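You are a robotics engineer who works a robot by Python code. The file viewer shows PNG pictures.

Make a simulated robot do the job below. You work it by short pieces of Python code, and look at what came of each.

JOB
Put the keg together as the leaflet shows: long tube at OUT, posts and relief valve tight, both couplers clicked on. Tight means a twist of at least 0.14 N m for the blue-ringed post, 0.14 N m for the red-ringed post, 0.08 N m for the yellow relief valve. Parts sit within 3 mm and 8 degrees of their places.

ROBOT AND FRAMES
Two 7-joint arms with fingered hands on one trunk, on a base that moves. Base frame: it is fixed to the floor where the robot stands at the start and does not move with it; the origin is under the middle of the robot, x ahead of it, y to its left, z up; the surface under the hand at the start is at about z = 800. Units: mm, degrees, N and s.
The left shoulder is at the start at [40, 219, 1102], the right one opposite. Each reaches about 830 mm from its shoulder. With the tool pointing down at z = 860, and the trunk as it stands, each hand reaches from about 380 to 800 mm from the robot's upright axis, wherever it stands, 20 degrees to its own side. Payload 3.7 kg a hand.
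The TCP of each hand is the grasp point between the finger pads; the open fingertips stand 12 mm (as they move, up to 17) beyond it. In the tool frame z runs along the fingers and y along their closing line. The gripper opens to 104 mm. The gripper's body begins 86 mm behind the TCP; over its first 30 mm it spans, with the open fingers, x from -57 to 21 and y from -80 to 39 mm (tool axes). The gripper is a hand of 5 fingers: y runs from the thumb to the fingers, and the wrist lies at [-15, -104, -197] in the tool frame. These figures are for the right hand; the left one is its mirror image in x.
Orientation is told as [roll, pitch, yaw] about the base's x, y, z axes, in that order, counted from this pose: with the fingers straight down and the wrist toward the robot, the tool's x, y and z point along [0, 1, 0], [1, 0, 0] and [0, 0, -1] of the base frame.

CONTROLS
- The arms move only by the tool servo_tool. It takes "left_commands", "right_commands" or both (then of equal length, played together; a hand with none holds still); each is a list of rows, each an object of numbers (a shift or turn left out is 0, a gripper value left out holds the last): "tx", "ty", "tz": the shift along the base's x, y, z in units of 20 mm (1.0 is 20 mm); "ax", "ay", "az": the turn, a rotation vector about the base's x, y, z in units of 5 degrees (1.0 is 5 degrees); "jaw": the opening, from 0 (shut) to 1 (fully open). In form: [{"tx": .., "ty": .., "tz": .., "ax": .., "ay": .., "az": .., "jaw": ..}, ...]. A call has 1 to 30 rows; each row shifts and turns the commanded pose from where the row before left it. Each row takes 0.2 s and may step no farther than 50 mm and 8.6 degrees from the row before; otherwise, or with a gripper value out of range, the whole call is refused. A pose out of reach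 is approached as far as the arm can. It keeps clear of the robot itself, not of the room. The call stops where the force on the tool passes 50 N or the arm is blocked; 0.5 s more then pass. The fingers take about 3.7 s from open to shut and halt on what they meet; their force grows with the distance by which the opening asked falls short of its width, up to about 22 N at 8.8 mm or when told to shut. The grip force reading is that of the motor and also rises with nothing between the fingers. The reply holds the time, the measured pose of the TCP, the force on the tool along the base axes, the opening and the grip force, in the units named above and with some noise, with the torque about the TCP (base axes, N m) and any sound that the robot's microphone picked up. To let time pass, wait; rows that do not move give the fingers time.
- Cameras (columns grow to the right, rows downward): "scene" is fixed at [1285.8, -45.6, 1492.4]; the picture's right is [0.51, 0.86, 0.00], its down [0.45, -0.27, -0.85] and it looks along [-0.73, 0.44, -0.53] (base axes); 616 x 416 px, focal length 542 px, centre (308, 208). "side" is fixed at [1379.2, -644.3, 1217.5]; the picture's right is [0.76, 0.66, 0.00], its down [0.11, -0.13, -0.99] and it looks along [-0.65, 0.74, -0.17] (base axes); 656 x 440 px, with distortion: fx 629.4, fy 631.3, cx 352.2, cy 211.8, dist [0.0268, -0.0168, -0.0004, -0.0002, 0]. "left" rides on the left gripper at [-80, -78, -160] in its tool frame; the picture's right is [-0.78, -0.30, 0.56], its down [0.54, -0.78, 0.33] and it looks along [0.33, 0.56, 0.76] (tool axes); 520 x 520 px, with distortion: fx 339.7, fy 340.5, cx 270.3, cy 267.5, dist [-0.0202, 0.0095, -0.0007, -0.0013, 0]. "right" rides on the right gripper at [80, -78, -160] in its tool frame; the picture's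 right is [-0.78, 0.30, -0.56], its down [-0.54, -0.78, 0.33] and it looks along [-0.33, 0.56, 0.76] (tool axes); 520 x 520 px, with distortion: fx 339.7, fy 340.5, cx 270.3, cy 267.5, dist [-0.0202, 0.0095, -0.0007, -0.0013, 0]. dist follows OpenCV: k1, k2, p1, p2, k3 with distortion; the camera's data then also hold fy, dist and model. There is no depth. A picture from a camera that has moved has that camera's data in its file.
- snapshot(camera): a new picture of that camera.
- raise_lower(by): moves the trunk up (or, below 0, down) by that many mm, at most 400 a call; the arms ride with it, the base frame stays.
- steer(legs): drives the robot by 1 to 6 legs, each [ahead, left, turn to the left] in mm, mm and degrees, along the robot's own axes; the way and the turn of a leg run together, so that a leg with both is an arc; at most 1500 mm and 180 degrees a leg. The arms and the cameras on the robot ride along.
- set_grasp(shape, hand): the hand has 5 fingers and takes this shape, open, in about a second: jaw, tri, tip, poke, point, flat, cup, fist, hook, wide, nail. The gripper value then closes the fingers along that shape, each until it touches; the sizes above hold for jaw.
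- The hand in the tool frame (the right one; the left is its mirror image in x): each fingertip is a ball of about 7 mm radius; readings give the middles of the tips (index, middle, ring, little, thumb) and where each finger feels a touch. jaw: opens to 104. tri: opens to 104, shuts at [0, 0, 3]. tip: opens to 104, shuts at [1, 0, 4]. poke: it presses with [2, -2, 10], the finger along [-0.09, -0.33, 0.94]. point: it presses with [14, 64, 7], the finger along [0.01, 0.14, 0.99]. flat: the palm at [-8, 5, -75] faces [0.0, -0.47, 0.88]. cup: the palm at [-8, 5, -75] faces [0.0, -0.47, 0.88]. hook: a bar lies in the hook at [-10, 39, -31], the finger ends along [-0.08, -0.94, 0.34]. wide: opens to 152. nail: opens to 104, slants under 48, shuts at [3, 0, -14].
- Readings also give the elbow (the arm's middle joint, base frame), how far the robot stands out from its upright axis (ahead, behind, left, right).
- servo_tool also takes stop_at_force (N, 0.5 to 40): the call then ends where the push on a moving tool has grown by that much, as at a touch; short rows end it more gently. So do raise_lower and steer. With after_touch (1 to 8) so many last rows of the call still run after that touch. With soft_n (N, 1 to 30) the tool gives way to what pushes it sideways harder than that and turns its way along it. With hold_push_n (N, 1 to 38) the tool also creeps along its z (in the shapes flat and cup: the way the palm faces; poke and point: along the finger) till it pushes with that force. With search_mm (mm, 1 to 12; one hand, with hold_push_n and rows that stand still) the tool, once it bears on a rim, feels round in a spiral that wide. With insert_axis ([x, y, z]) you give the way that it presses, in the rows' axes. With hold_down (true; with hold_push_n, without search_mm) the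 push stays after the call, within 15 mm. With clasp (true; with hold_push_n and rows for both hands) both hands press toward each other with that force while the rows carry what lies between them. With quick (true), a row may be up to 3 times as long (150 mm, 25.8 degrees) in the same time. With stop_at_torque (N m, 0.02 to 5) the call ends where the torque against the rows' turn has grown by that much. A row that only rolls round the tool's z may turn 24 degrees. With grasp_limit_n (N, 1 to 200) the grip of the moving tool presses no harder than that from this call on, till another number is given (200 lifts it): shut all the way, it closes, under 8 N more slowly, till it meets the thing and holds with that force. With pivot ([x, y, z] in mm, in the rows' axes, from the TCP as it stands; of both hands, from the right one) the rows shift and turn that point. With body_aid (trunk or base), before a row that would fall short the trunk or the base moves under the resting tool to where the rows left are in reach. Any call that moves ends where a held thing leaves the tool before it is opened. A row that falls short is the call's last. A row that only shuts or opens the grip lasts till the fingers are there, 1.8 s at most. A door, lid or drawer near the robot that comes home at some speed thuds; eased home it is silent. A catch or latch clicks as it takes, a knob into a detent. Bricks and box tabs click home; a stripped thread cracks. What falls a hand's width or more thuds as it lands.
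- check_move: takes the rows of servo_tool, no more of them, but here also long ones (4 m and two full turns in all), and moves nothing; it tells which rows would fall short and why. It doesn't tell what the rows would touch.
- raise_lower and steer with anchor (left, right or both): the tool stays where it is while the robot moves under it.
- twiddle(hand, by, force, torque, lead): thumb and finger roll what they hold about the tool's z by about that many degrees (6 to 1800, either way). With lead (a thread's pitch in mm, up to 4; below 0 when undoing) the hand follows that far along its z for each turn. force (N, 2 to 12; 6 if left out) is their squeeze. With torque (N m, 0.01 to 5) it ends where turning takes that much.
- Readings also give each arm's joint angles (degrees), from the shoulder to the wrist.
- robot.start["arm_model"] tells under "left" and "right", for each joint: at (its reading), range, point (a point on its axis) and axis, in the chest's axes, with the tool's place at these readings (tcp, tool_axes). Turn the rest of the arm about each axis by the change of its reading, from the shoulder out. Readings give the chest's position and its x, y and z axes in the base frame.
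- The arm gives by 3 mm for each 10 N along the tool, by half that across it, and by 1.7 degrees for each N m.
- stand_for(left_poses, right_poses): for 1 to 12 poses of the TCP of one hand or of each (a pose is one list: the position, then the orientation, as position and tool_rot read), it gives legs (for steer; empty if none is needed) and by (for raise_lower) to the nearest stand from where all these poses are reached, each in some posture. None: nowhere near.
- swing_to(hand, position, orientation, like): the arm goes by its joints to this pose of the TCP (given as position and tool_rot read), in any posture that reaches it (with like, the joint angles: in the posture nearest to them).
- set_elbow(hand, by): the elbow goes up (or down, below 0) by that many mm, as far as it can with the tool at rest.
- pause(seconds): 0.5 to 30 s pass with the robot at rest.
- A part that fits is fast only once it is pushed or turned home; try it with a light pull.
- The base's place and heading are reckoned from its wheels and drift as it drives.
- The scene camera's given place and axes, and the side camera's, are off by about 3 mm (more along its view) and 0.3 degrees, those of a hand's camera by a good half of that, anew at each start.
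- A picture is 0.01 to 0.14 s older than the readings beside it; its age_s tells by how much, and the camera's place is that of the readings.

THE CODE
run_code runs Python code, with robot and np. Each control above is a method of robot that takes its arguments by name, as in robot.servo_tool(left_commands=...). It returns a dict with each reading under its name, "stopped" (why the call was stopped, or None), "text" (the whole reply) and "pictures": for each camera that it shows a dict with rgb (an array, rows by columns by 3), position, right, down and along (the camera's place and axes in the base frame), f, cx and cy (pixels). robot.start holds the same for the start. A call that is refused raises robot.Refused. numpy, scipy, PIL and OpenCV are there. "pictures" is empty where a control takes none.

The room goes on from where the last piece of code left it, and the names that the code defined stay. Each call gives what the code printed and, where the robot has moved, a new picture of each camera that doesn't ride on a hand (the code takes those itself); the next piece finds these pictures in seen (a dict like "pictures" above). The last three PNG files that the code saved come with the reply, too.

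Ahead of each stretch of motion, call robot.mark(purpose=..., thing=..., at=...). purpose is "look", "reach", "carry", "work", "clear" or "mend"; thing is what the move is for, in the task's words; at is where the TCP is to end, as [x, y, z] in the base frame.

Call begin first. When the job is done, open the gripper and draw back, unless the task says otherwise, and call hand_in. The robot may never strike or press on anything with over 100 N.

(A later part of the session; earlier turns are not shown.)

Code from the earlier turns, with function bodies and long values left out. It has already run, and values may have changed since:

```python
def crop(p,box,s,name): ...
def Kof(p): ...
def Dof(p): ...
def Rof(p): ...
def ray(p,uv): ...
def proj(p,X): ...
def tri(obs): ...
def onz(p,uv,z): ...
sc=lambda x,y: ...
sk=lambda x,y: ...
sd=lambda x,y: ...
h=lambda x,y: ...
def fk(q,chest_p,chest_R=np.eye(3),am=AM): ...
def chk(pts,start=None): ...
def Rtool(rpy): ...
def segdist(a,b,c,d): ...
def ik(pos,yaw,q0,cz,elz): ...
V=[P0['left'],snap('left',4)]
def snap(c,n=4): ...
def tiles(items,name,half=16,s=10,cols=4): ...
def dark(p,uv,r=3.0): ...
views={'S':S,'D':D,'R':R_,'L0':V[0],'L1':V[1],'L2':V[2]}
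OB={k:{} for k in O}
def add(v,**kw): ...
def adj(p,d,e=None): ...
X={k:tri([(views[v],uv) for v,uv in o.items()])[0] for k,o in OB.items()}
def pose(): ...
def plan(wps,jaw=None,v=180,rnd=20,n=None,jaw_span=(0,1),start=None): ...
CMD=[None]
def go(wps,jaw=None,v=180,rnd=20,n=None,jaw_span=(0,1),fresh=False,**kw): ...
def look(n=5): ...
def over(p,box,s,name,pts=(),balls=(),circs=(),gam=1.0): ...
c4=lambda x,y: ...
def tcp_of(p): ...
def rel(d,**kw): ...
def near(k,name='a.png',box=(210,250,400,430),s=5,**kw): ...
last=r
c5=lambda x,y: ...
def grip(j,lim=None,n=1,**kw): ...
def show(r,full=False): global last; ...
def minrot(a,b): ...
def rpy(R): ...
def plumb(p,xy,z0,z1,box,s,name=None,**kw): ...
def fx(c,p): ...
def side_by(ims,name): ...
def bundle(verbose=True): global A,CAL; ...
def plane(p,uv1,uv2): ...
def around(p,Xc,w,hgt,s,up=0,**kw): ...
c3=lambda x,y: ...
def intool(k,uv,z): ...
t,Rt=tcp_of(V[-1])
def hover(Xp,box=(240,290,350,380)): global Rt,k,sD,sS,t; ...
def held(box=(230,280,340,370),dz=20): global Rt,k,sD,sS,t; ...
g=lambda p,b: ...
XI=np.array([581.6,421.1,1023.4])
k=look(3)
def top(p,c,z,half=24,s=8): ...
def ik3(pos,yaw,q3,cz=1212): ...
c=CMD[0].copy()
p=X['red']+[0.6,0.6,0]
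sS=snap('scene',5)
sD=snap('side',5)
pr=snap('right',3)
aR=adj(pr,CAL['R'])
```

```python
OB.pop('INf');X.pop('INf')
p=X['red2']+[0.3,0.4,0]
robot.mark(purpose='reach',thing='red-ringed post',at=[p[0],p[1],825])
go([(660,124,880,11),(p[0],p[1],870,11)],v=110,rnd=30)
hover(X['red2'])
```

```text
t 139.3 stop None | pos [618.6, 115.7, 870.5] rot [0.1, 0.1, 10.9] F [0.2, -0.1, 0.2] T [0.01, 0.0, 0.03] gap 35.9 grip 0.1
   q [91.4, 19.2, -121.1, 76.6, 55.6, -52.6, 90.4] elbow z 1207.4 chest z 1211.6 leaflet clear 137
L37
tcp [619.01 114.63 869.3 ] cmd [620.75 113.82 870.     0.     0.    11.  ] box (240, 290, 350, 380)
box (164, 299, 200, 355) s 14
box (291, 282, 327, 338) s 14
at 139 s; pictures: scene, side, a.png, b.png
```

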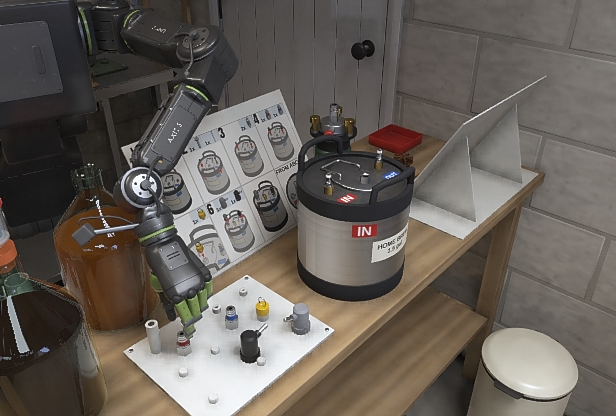

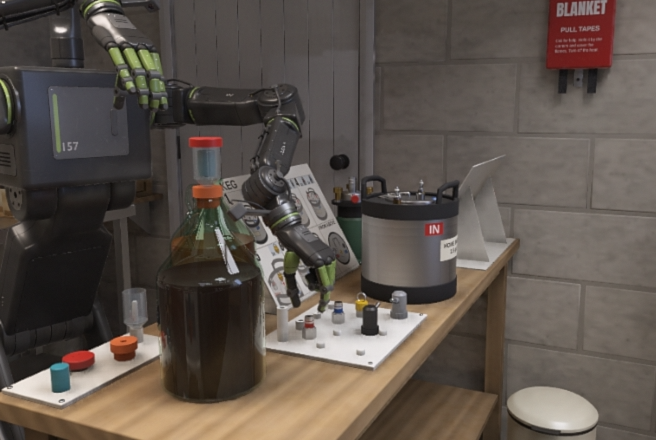

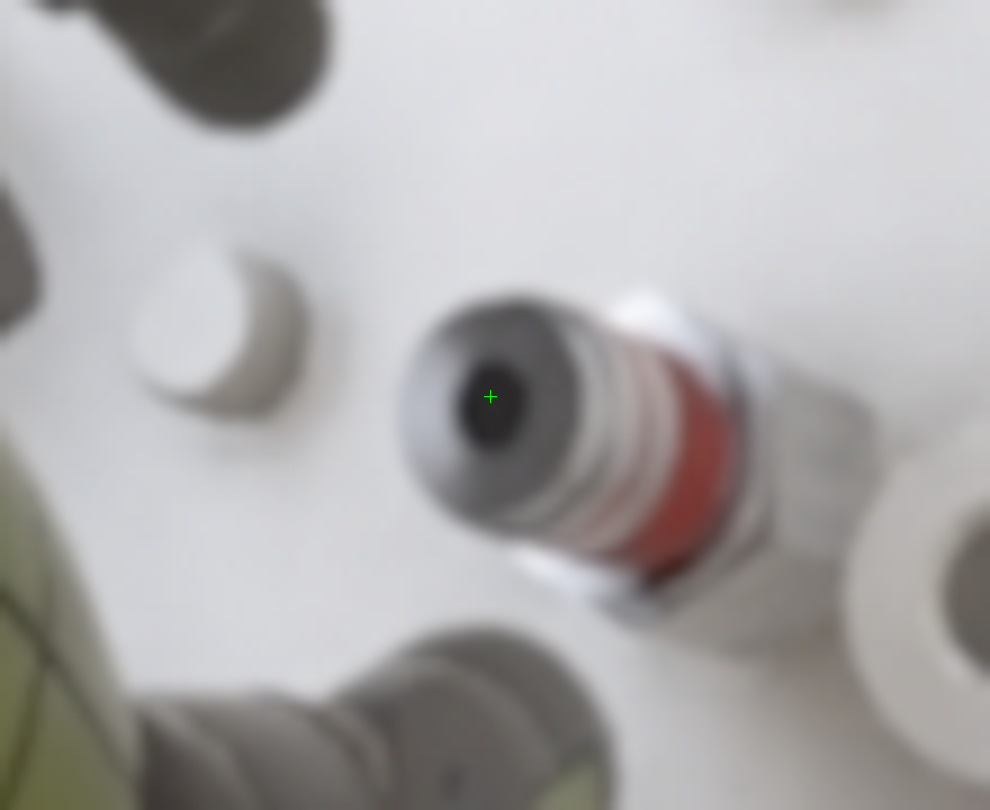

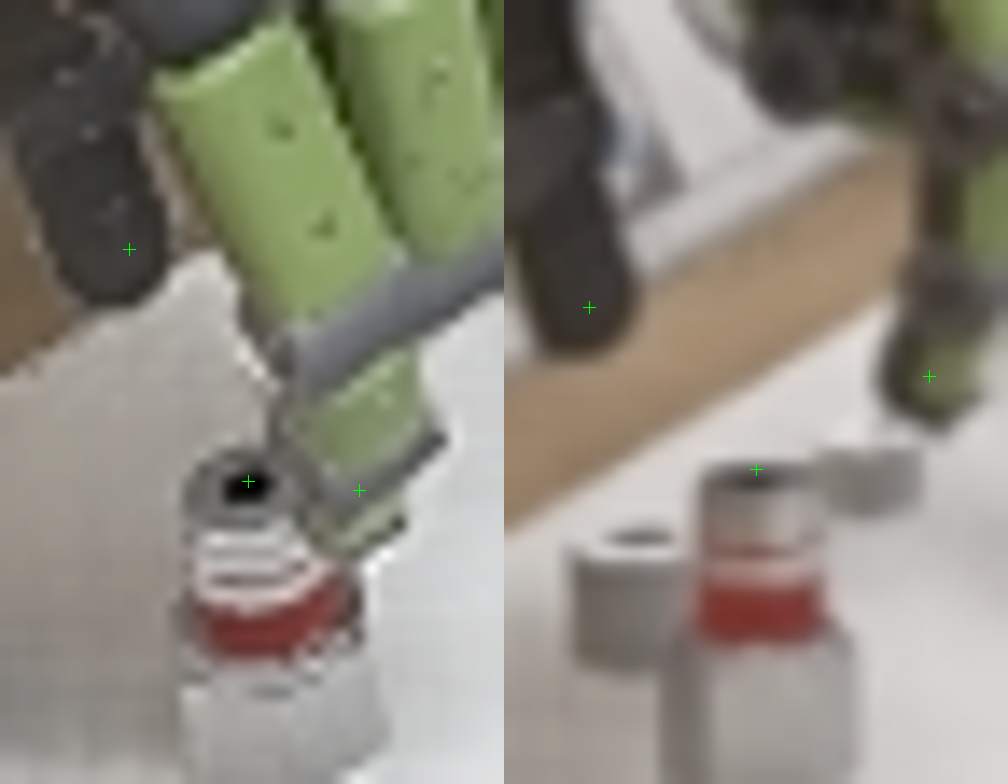

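```python
uv=(240+492/9,290+405/9);a=intool(k,uv,849.0)[1];print(a,intool('L22',OB['pop2']['L22'],X['pop2'][2])[1])
add(k,red2=uv)
d=Rt@np.r_[a[:2]-np.array([-.6,0]),0];print(d)
c=CMD[0].copy()
go([(c[0]+d[0],c[1]+d[1],862,11),(c[0]+d[0],c[1]+d[1],824,11)],n=9,rnd=4,stop_at_force=4)
k=look(3);im1=over(A[k],(225,285,335,375),6,None,gam=.7)
if not last['stopped']: grip(0.0,9,n=2)
k=look(3);side_by([im1,over(A[k],(225,285,335,375),6,None,gam=.7)],'a.png');print(tcp_of(V[-1])[0])
```

```text
[-1.17  0.88 20.29] [-1.14 -0.6  19.42]
[ 0.97 -0.39 -0.  ]
t 141.9 stop None | pos [619.9, 114.4, 823.6] rot [0.1, 0.1, 10.9] F [1.0, -0.4, 1.6] T [0.04, 0.05, -0.01] gap 35.9 grip 0.0
   q [86.0, 16.7, -122.5, 70.9, 52.2, -49.0, 92.4] elbow z 1179.4 chest z 1210.9 leaflet clear 116
    {'left_touch': [None, [7.6, 2.1, -24.1], None, None, None]}
L38
t 143.5 stop None | pos [619.3, 114.0, 823.5] rot [0.1, 0.1, 10.9] F [-0.6, -0.6, 0.1] T [0.0, 0.0, 0.01] gap 18.9 grip 4.2
   q [86.0, 16.7, -122.5, 70.9, 52.2, -49.0, 92.5] elbow z 1179.6 chest z 1210.9 leaflet clear 116
    {'left_mean force': [0.04, 0.04, 0.58], 'left_touch': [[1.2, 11.6, 4.4], None, None, None, [-1.7, -14.4, 3.0]]}
   tips [[0.3, 16.5, 4.0], [9.6, -2.8, -54.2], [0.1, -21.0, 2.4]]
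L39
[620.84 114.52 823.67]
at 144 s; pictures: scene, side, a.png
```

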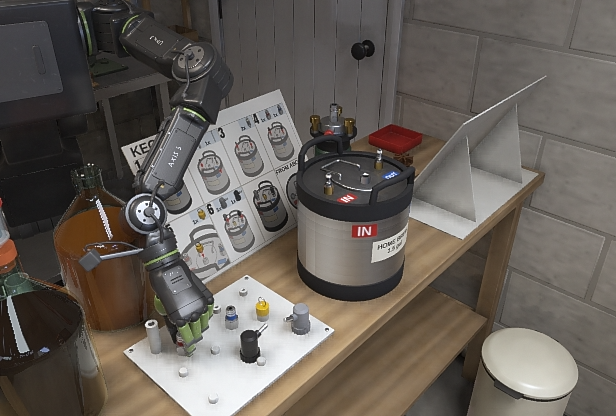

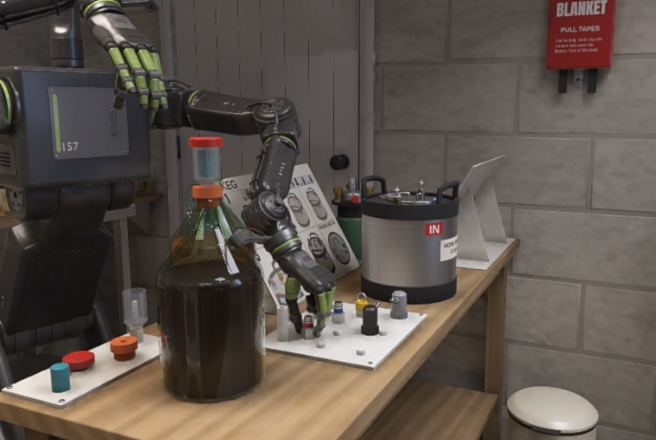

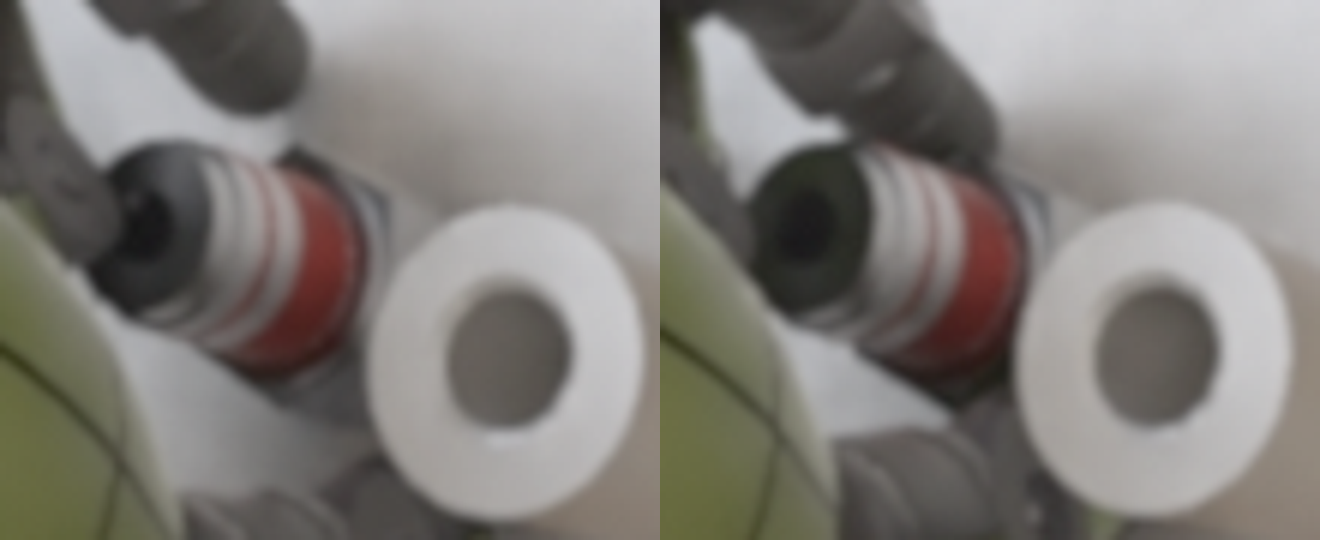

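```python
show(robot.pause(seconds=0.6));print(last['left_fingertips'])
k=look(3)
side_by([top(A['L37'],X['red2'],828,s=10),top(A['L38'],X['red2'],828,s=10),top(A[k],X['red2'],828,s=10)],'b.png')
```

```text
t 144.1 stop None | pos [619.4, 114.1, 823.5] rot [0.1, 0.1, 10.9] F [0.2, 0.2, 0.6] T [0.02, -0.03, 0.0] gap 18.9 grip 3.7
   q [86.0, 16.7, -122.5, 70.9, 52.2, -49.0, 92.5] elbow z 1179.6 chest z 1210.9 leaflet clear 116
    {'left_mean force': [-0.14, -0.15, 0.17], 'left_touch': [[0.7, 10.6, 3.9], None, None, None, [-0.6, -14.0, 3.2]]}
[[0.3, 16.5, 4.0], [9.9, -2.7, -54.6], [25.5, -6.1, -61.4], [35.4, -6.8, -67.7], [0.1, -21.0, 2.4]]
L40
at 144 s; pictures: scene, side, b.png
```

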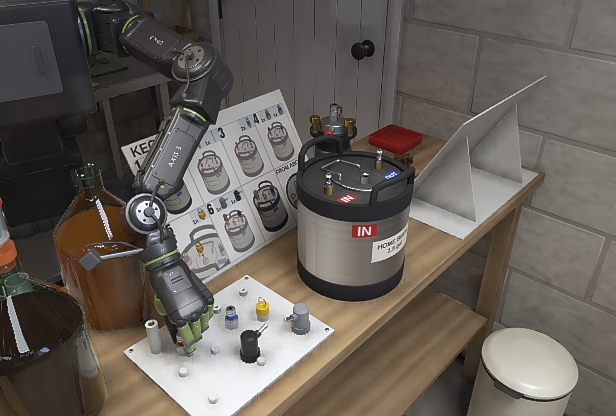

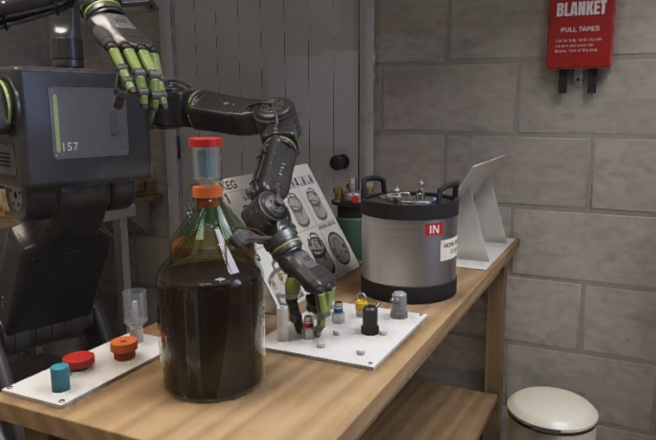

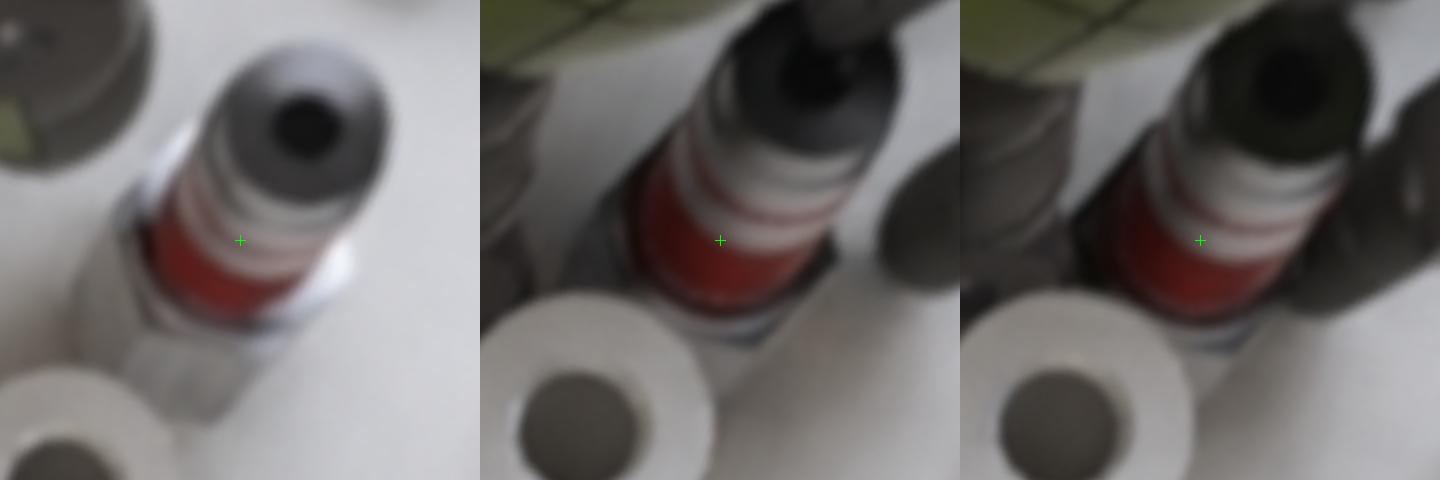

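```python
robot.mark(purpose='carry',thing='red-ringed post',at=[583,421,1028])
rel([0,2,60],n=9)
held(box=(225,280,345,380))
```

```text
t 146.8 stop None | pos [621.4, 115.2, 883.6] rot [0.1, 0.1, 10.9] F [0.3, -0.4, -0.7] T [0.01, 0.0, 0.02] gap 22.8 grip 4.3
   q [93.2, 19.4, -121.0, 77.2, 57.4, -53.1, 89.2] elbow z 1220.6 chest z 1211.4 leaflet clear 145
    {'left_touch': [[-0.3, 11.8, 3.7], None, None, None, [0.1, -14.7, 1.6]]}
L41
tcp [621.4  115.58 882.72]
box (163, 293, 199, 343) s 14
box (292, 272, 328, 322) s 14
at 147 s; pictures: scene, side, a.png, b.png
```

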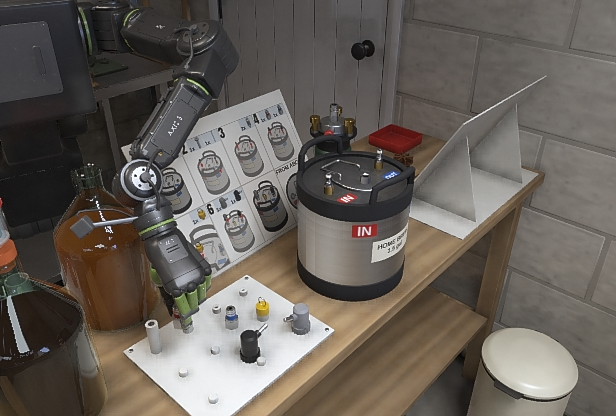

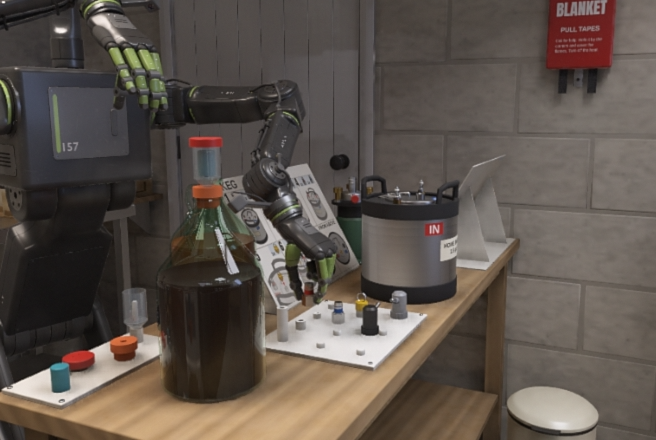

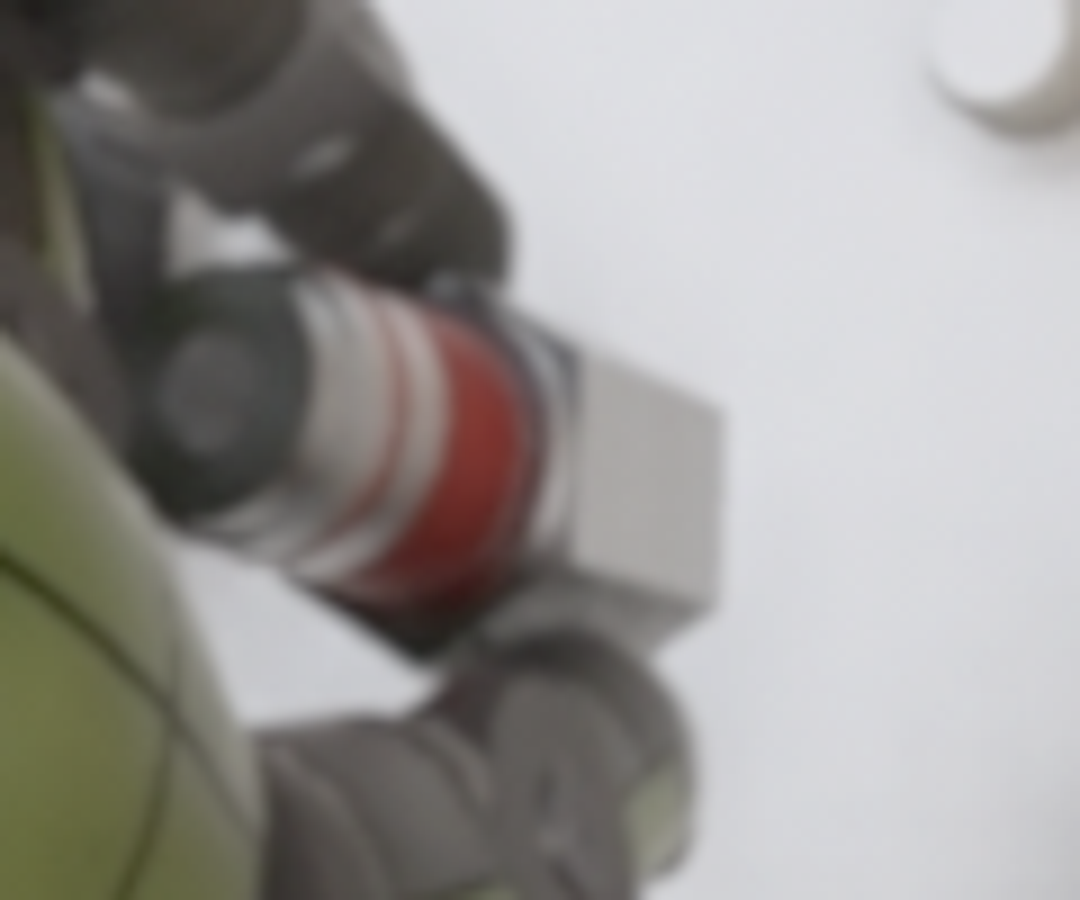

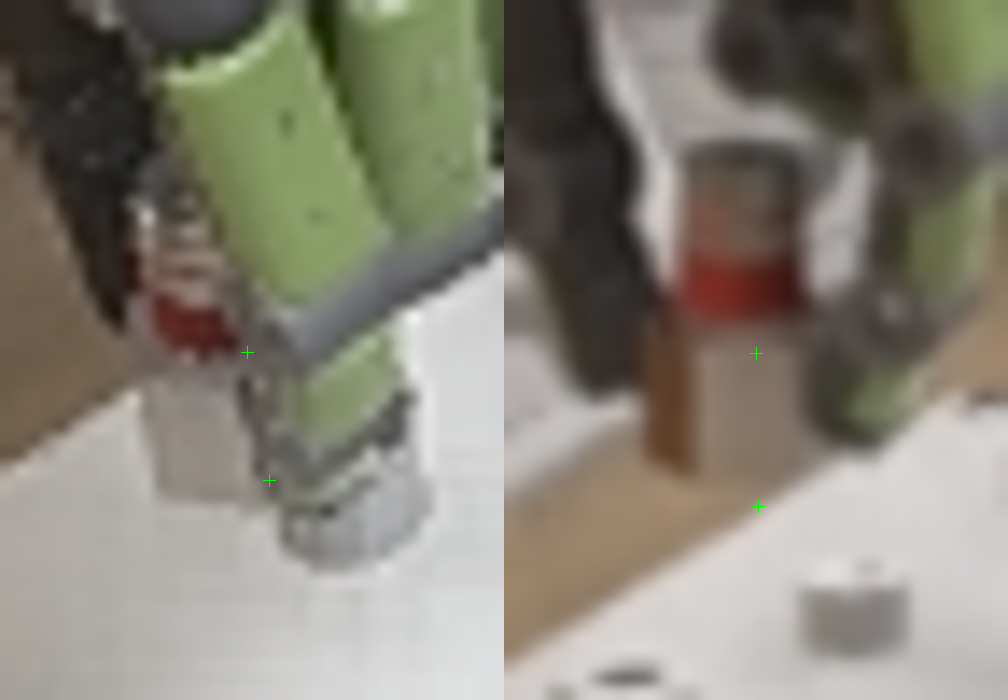

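```python
def toolpt(k,uv,tz):
    t,Rt=tcp_of(views[k]);o,d=ray(adj(views[k],CAL['L']),uv);o=Rt.T@(o-t);d=Rt.T@d;return o+d*(tz-o[2])/d[2]
c9=lambda x,y,b=(225,280):(b[0]+x/9,b[1]+y/9)
def hexc(k,u1,u2,tz):
    a,b=toolpt(k,u1,tz),toolpt(k,u2,tz);m=(a+b)/2;n=np.cross(b-a,[0,0,1]);n/=np.linalg.norm(n);n*=np.sign(n[0]+n[1]);return m+11*n,np.linalg.norm(a-b)
print(toolpt(k,c9(212,392),-25.3),hexc(k,c9(724,412),c9(716,606),14.7),hexc(k,c9(581,349),c9(572,566),-4))
c=CMD[0].copy()
go([(c[0],c[1]+40,1060,11),(590,330,1105,5),(583.5,421.5,1100,5),(583.5,421.5,1069,5)],v=130,rnd=30)
hover(XI+[0,0,22],box=(225,280,345,380))
```

```text
[  0.45  -0.93 -25.3 ] (array([ 0.36, -0.78, 14.7 ]), np.float64(12.532727687149729)) (array([ 0.2, -1.3, -4. ]), np.float64(13.0716413005388))
t 153.5 stop None | pos [582.6, 422.3, 1068.4] rot [0.4, 0.1, 5.1] F [-0.2, 0.7, -0.5] T [0.0, 0.05, -0.01] gap 21.4 grip 3.6
   q [115.5, 62.7, -116.3, 82.8, 85.0, -54.6, 27.7] elbow z 1273.7 chest z 1212.6 leaflet clear 208
    {'left_touch': [[0.3, 10.7, 4.1], None, None, None, [-1.1, -14.5, 2.8]]}
L42
tcp [ 584.16  422.9  1067.99] cmd [ 583.5  421.5 1069.     0.     0.     5. ] box (225, 280, 345, 380)
box (311, 139, 347, 195) s 14
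box (379, 153, 415, 209) s 14
at 154 s; pictures: scene, side, a.png, b.png
```

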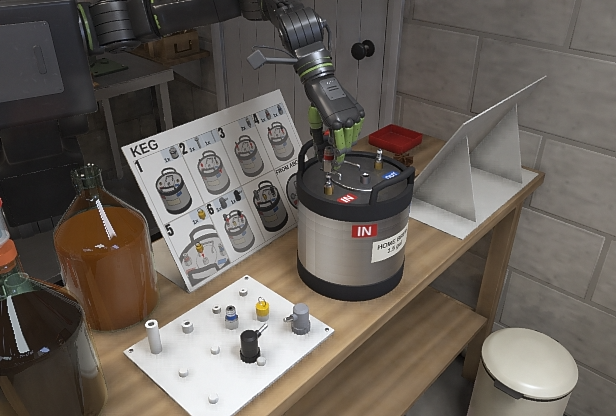

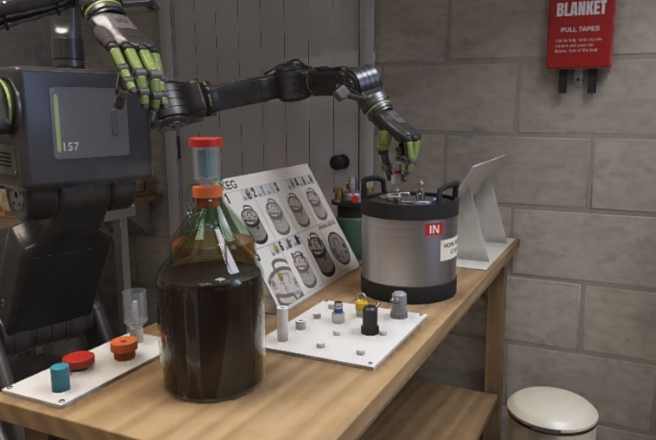

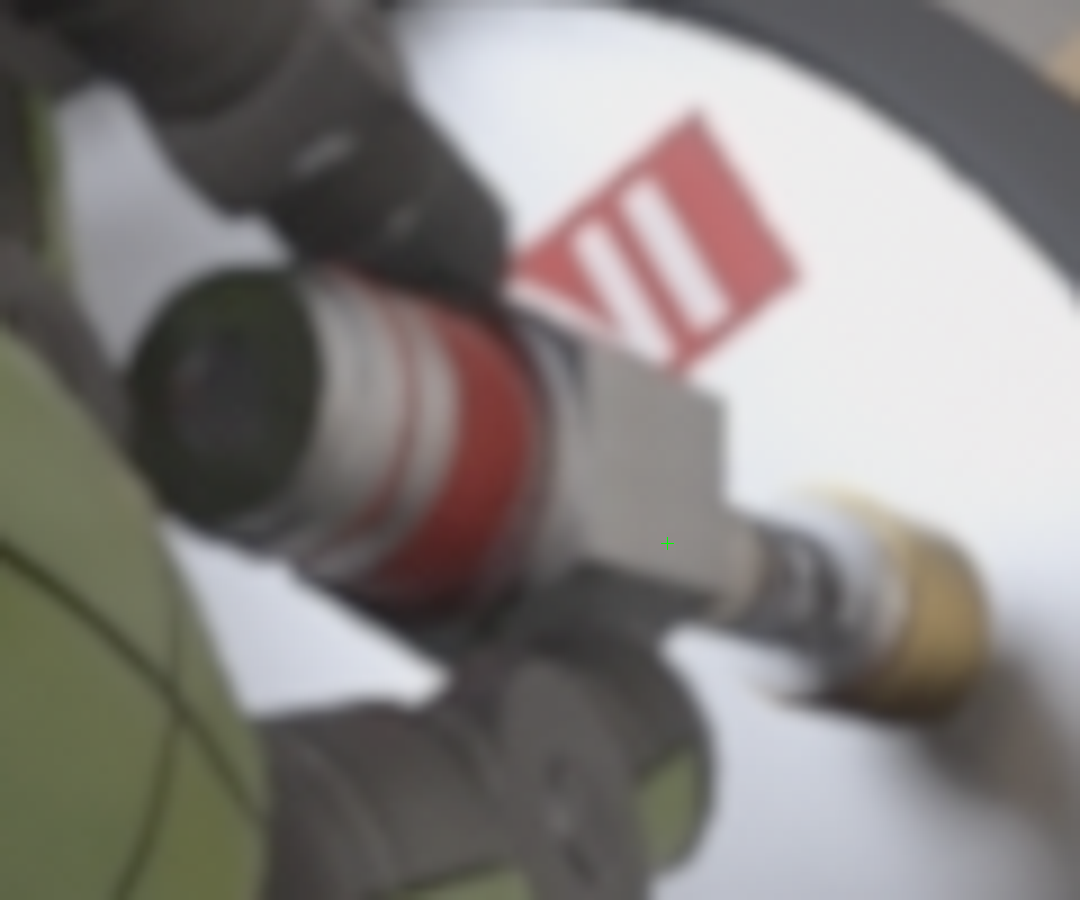

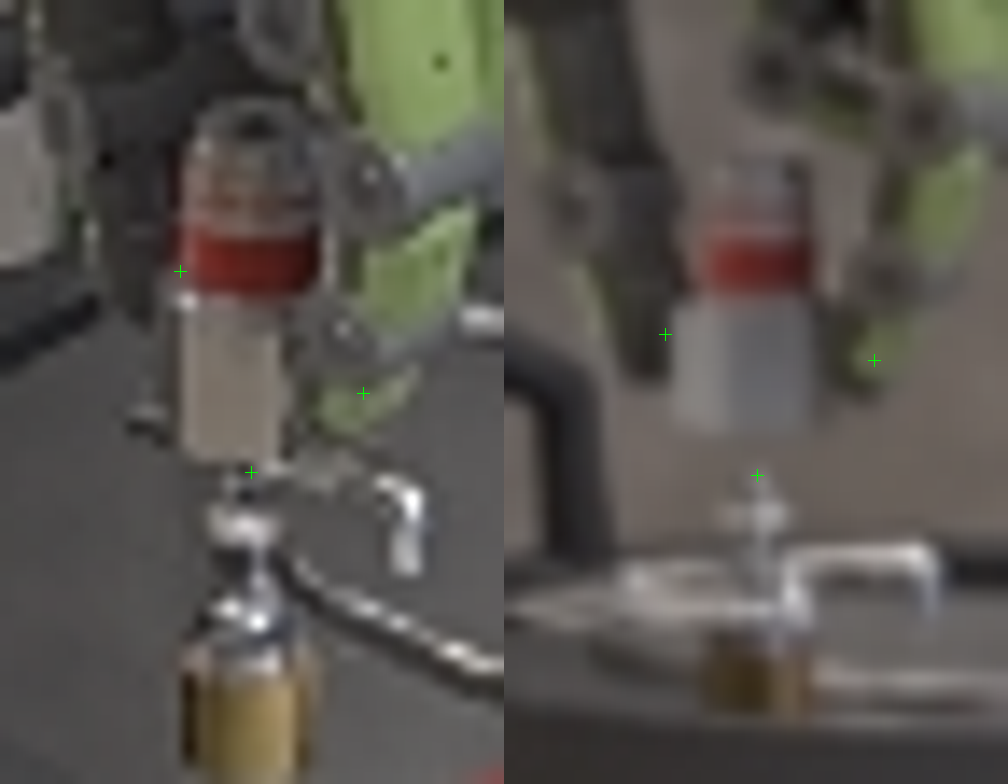

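```python
print(toolpt(k,c9(222,394),-25.3),hexc(k,c9(726,400),c9(720,600),14.7),toolpt(k,c9(803,594),44.8))
c=CMD[0].copy()
go([(c[0],c[1],1022,5)],n=16,stop_at_force=2.0)
hover(XI+[0,0,10],box=(225,280,345,380))
```

```text
[ -0.14  -1.37 -25.3 ] (array([-0.01, -0.45, 14.7 ]), np.float64(12.94539709914785)) [-0.8  -2.22 44.8 ]
t 157.3 stop stopped in row 16 (left hand): the force on the tool changed by as much as was asked; the commanded pose now lies on the row's line, as far along as the tool got | pos [583.0, 422.0, 1024.5] rot [0.4, 0.2, 5.1] F [-2.1, 0.7, 0.7] T [0.03, -0.01, 0.02] gap 21.8 grip 5.5
   q [110.2, 63.2, -116.7, 83.6, 81.7, -49.4, 30.3] elbow z 1257.7 chest z 1212.2 leaflet clear 188
    {'left_touch': [[-0.1, 11.0, 4.1], None, None, None, [-0.6, -13.3, 3.1]], 'stopped in row 16 (left hand)': "the force on the tool changed by as much as was asked; the commanded pose now lies on the row's line, as far along as the tool got"}
L43
tcp [ 582.74  421.54 1025.63] cmd None box (225, 280, 345, 380)
box (311, 145, 347, 201) s 14
box (379, 159, 415, 215) s 14
at 157 s; pictures: scene, side, a.png, b.png
```

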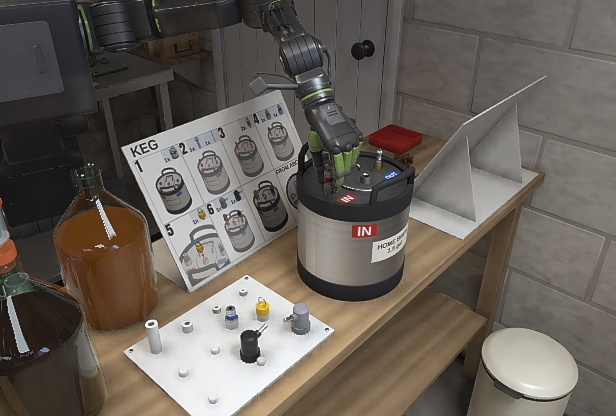

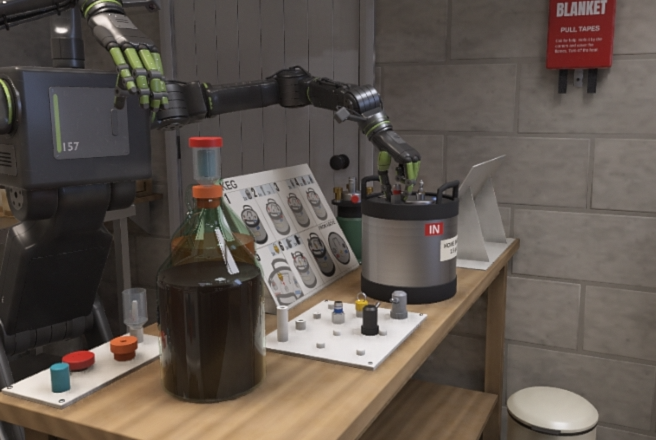

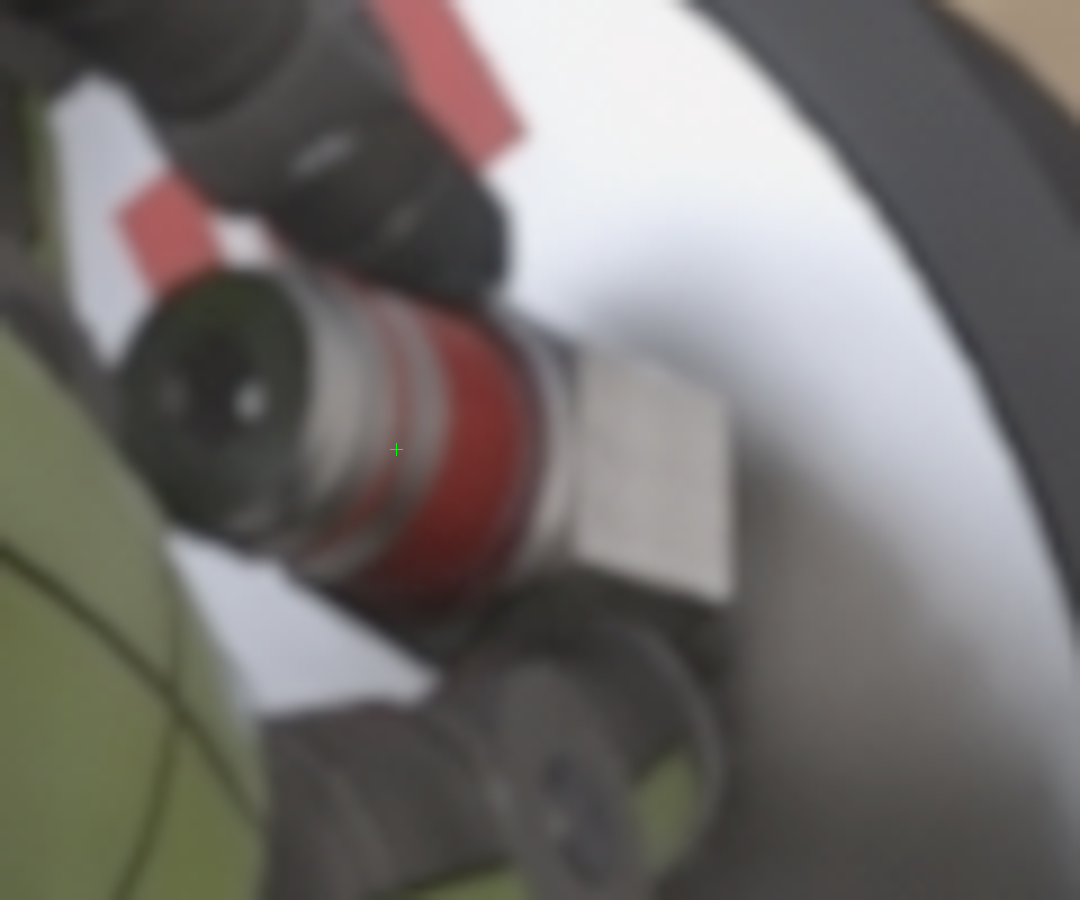

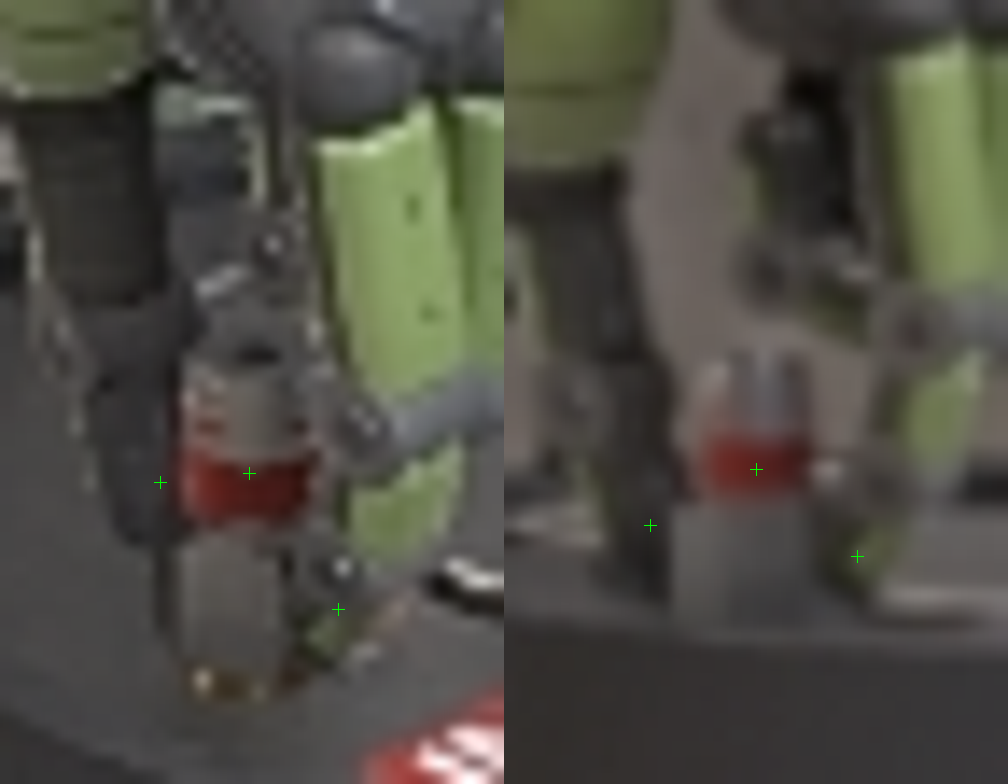

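```python
robot.mark(purpose='work',thing='red-ringed post',at=[583,421.5,1021])
sS0,sD0=sS,sD
r=robot.twiddle(hand='left',by=360,force=7,torque=0.18,lead=1.5);show(r);print(r['text'][-500:])
hover(XI+[0,0,10],box=(225,280,345,380))
```

```text
t 181.7 stop None | pos [582.5, 421.3, 1023.4] rot [0.3, 0.2, 5.0] F [0.2, 0.3, 0.7] T [-0.01, -0.03, 0.03] gap 32.2 grip 0.1
   q [110.0, 63.3, -116.7, 83.7, 81.5, -49.3, 30.4] elbow z 1258.2 chest z 1212.2 leaflet clear 187
    {'fingers rolled': 360.0, 'strokes': 12}
t_fingertips: [[6.3, 58.0, 2.8], [-10.6, 58.3, 3.9], [-28.2, 58.8, 0.4], [-43.7, 56.9, -19.9], [-0.2, -59.0, 2.0]]
right_joint angles: [108.8, 34.9, -72.9, 107.8, -102.4, 100.5, -110.5]
right_elbow: [295.2, -386.2, 1304.4]
trunk travel left (down, up): [-449.0, 22.0]
robot x, y, heading: [-3.5, 1.0, 0.1]
stands out: [630.0, 307.0, 564.0, 453.0]
chest position: [3.1, 1.2, 1212.2]
chest axes: [[1.0, 0.0001, -0.0026], [-0.0001, 1.0, -0.0012], [0.0026, 0.0012, 1.0]]
fingers rolled: 360.0
strokes: 12
L44
tcp [ 583.66  421.82 1024.29] cmd None box (225, 280, 345, 380)
box (311, 145, 347, 201) s 14
box (379, 159, 415, 215) s 14
at 182 s; pictures: scene, side, a.png, b.png
```

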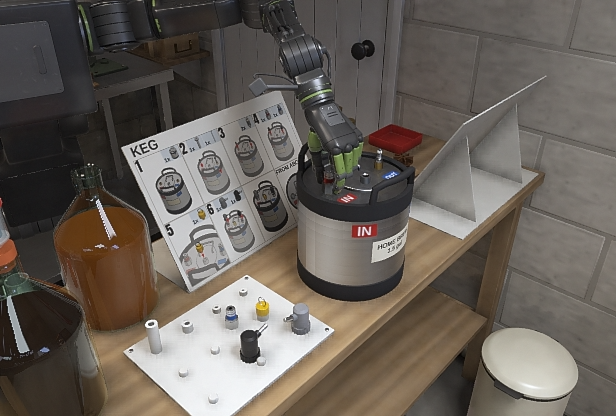

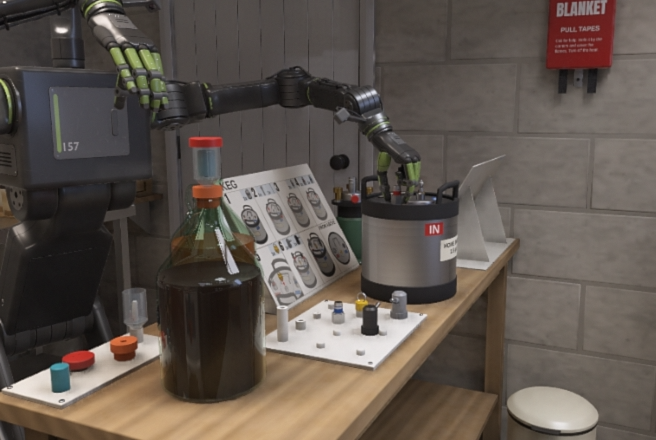

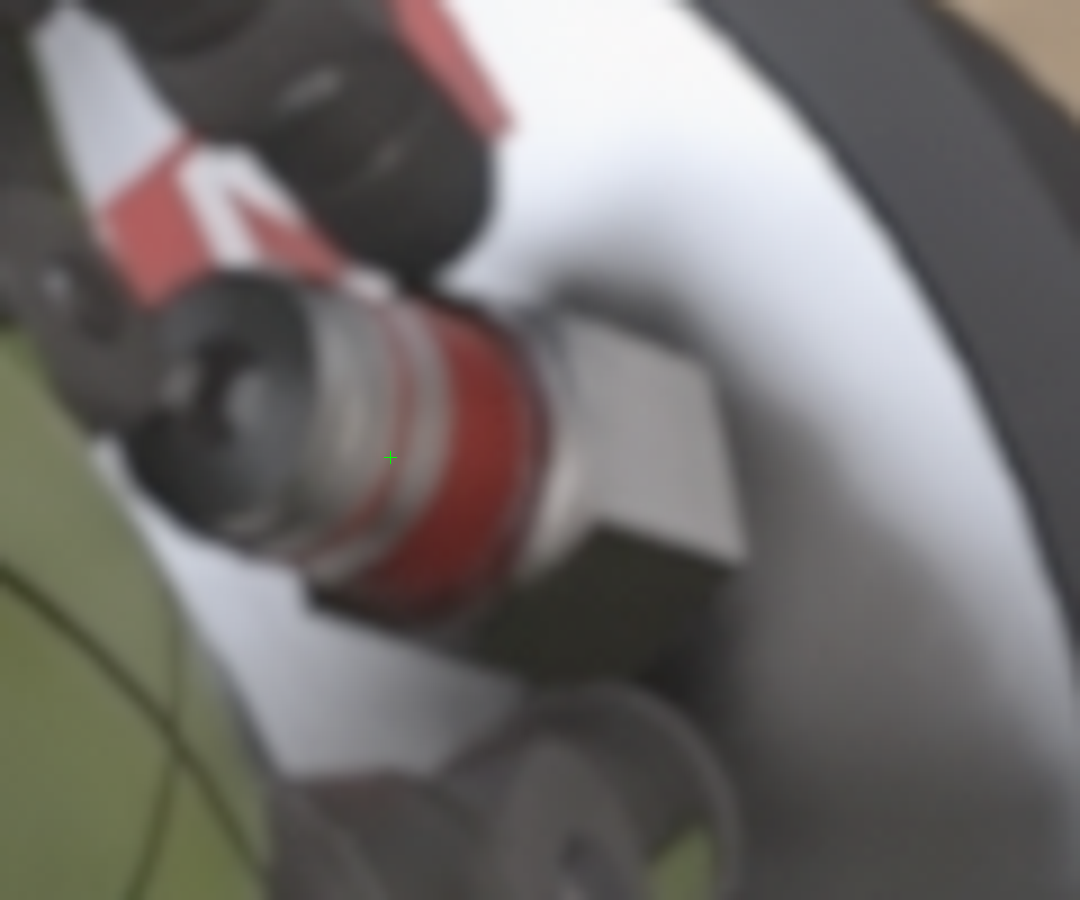

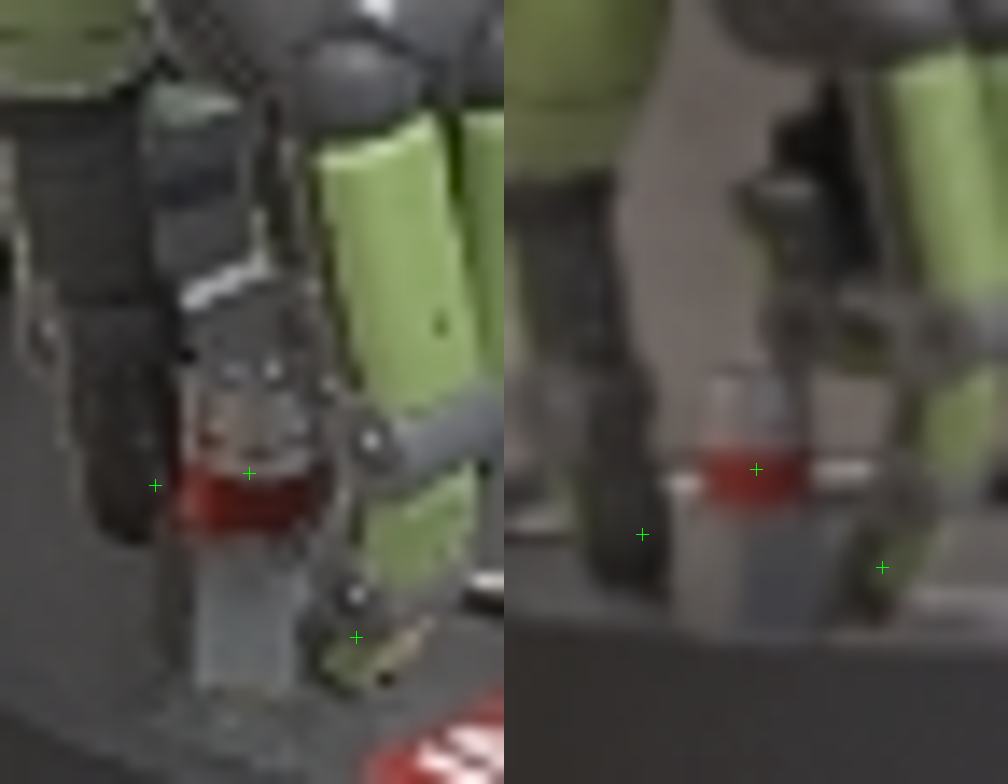

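```python
r=robot.twiddle(hand='left',by=800,force=9,torque=0.2,lead=1.5);show(r);print(r['text'][-200:])
hover(XI+[0,0,10],box=(225,280,345,380))
```

```text
t 235.2 stop None | pos [582.5, 422.5, 1021.2] rot [0.3, 0.2, 4.9] F [0.3, 0.1, 0.8] T [0.01, 0.01, 0.02] gap 30.8 grip 0.2
   q [109.8, 63.4, -116.5, 83.8, 81.4, -49.2, 30.5] elbow z 1257.1 chest z 1212.2 leaflet clear 187
    {'left_mean force': [0.43, 0.77, 0.7], 'fingers rolled': 797.0, 'strokes': 26}
 0.1]
stands out: [629.0, 307.0, 564.0, 453.0]
chest position: [3.1, 1.1, 1212.2]
chest axes: [[1.0, 0.0001, -0.0026], [-0.0001, 1.0, -0.0012], [0.0026, 0.0012, 1.0]]
fingers rolled: 797.0
strokes: 26
L45
tcp [ 582.91  421.19 1021.91] cmd None box (225, 280, 345, 380)
box (311, 145, 347, 201) s 14
box (379, 159, 415, 215) s 14
at 235 s; pictures: scene, side, a.png, b.png
```

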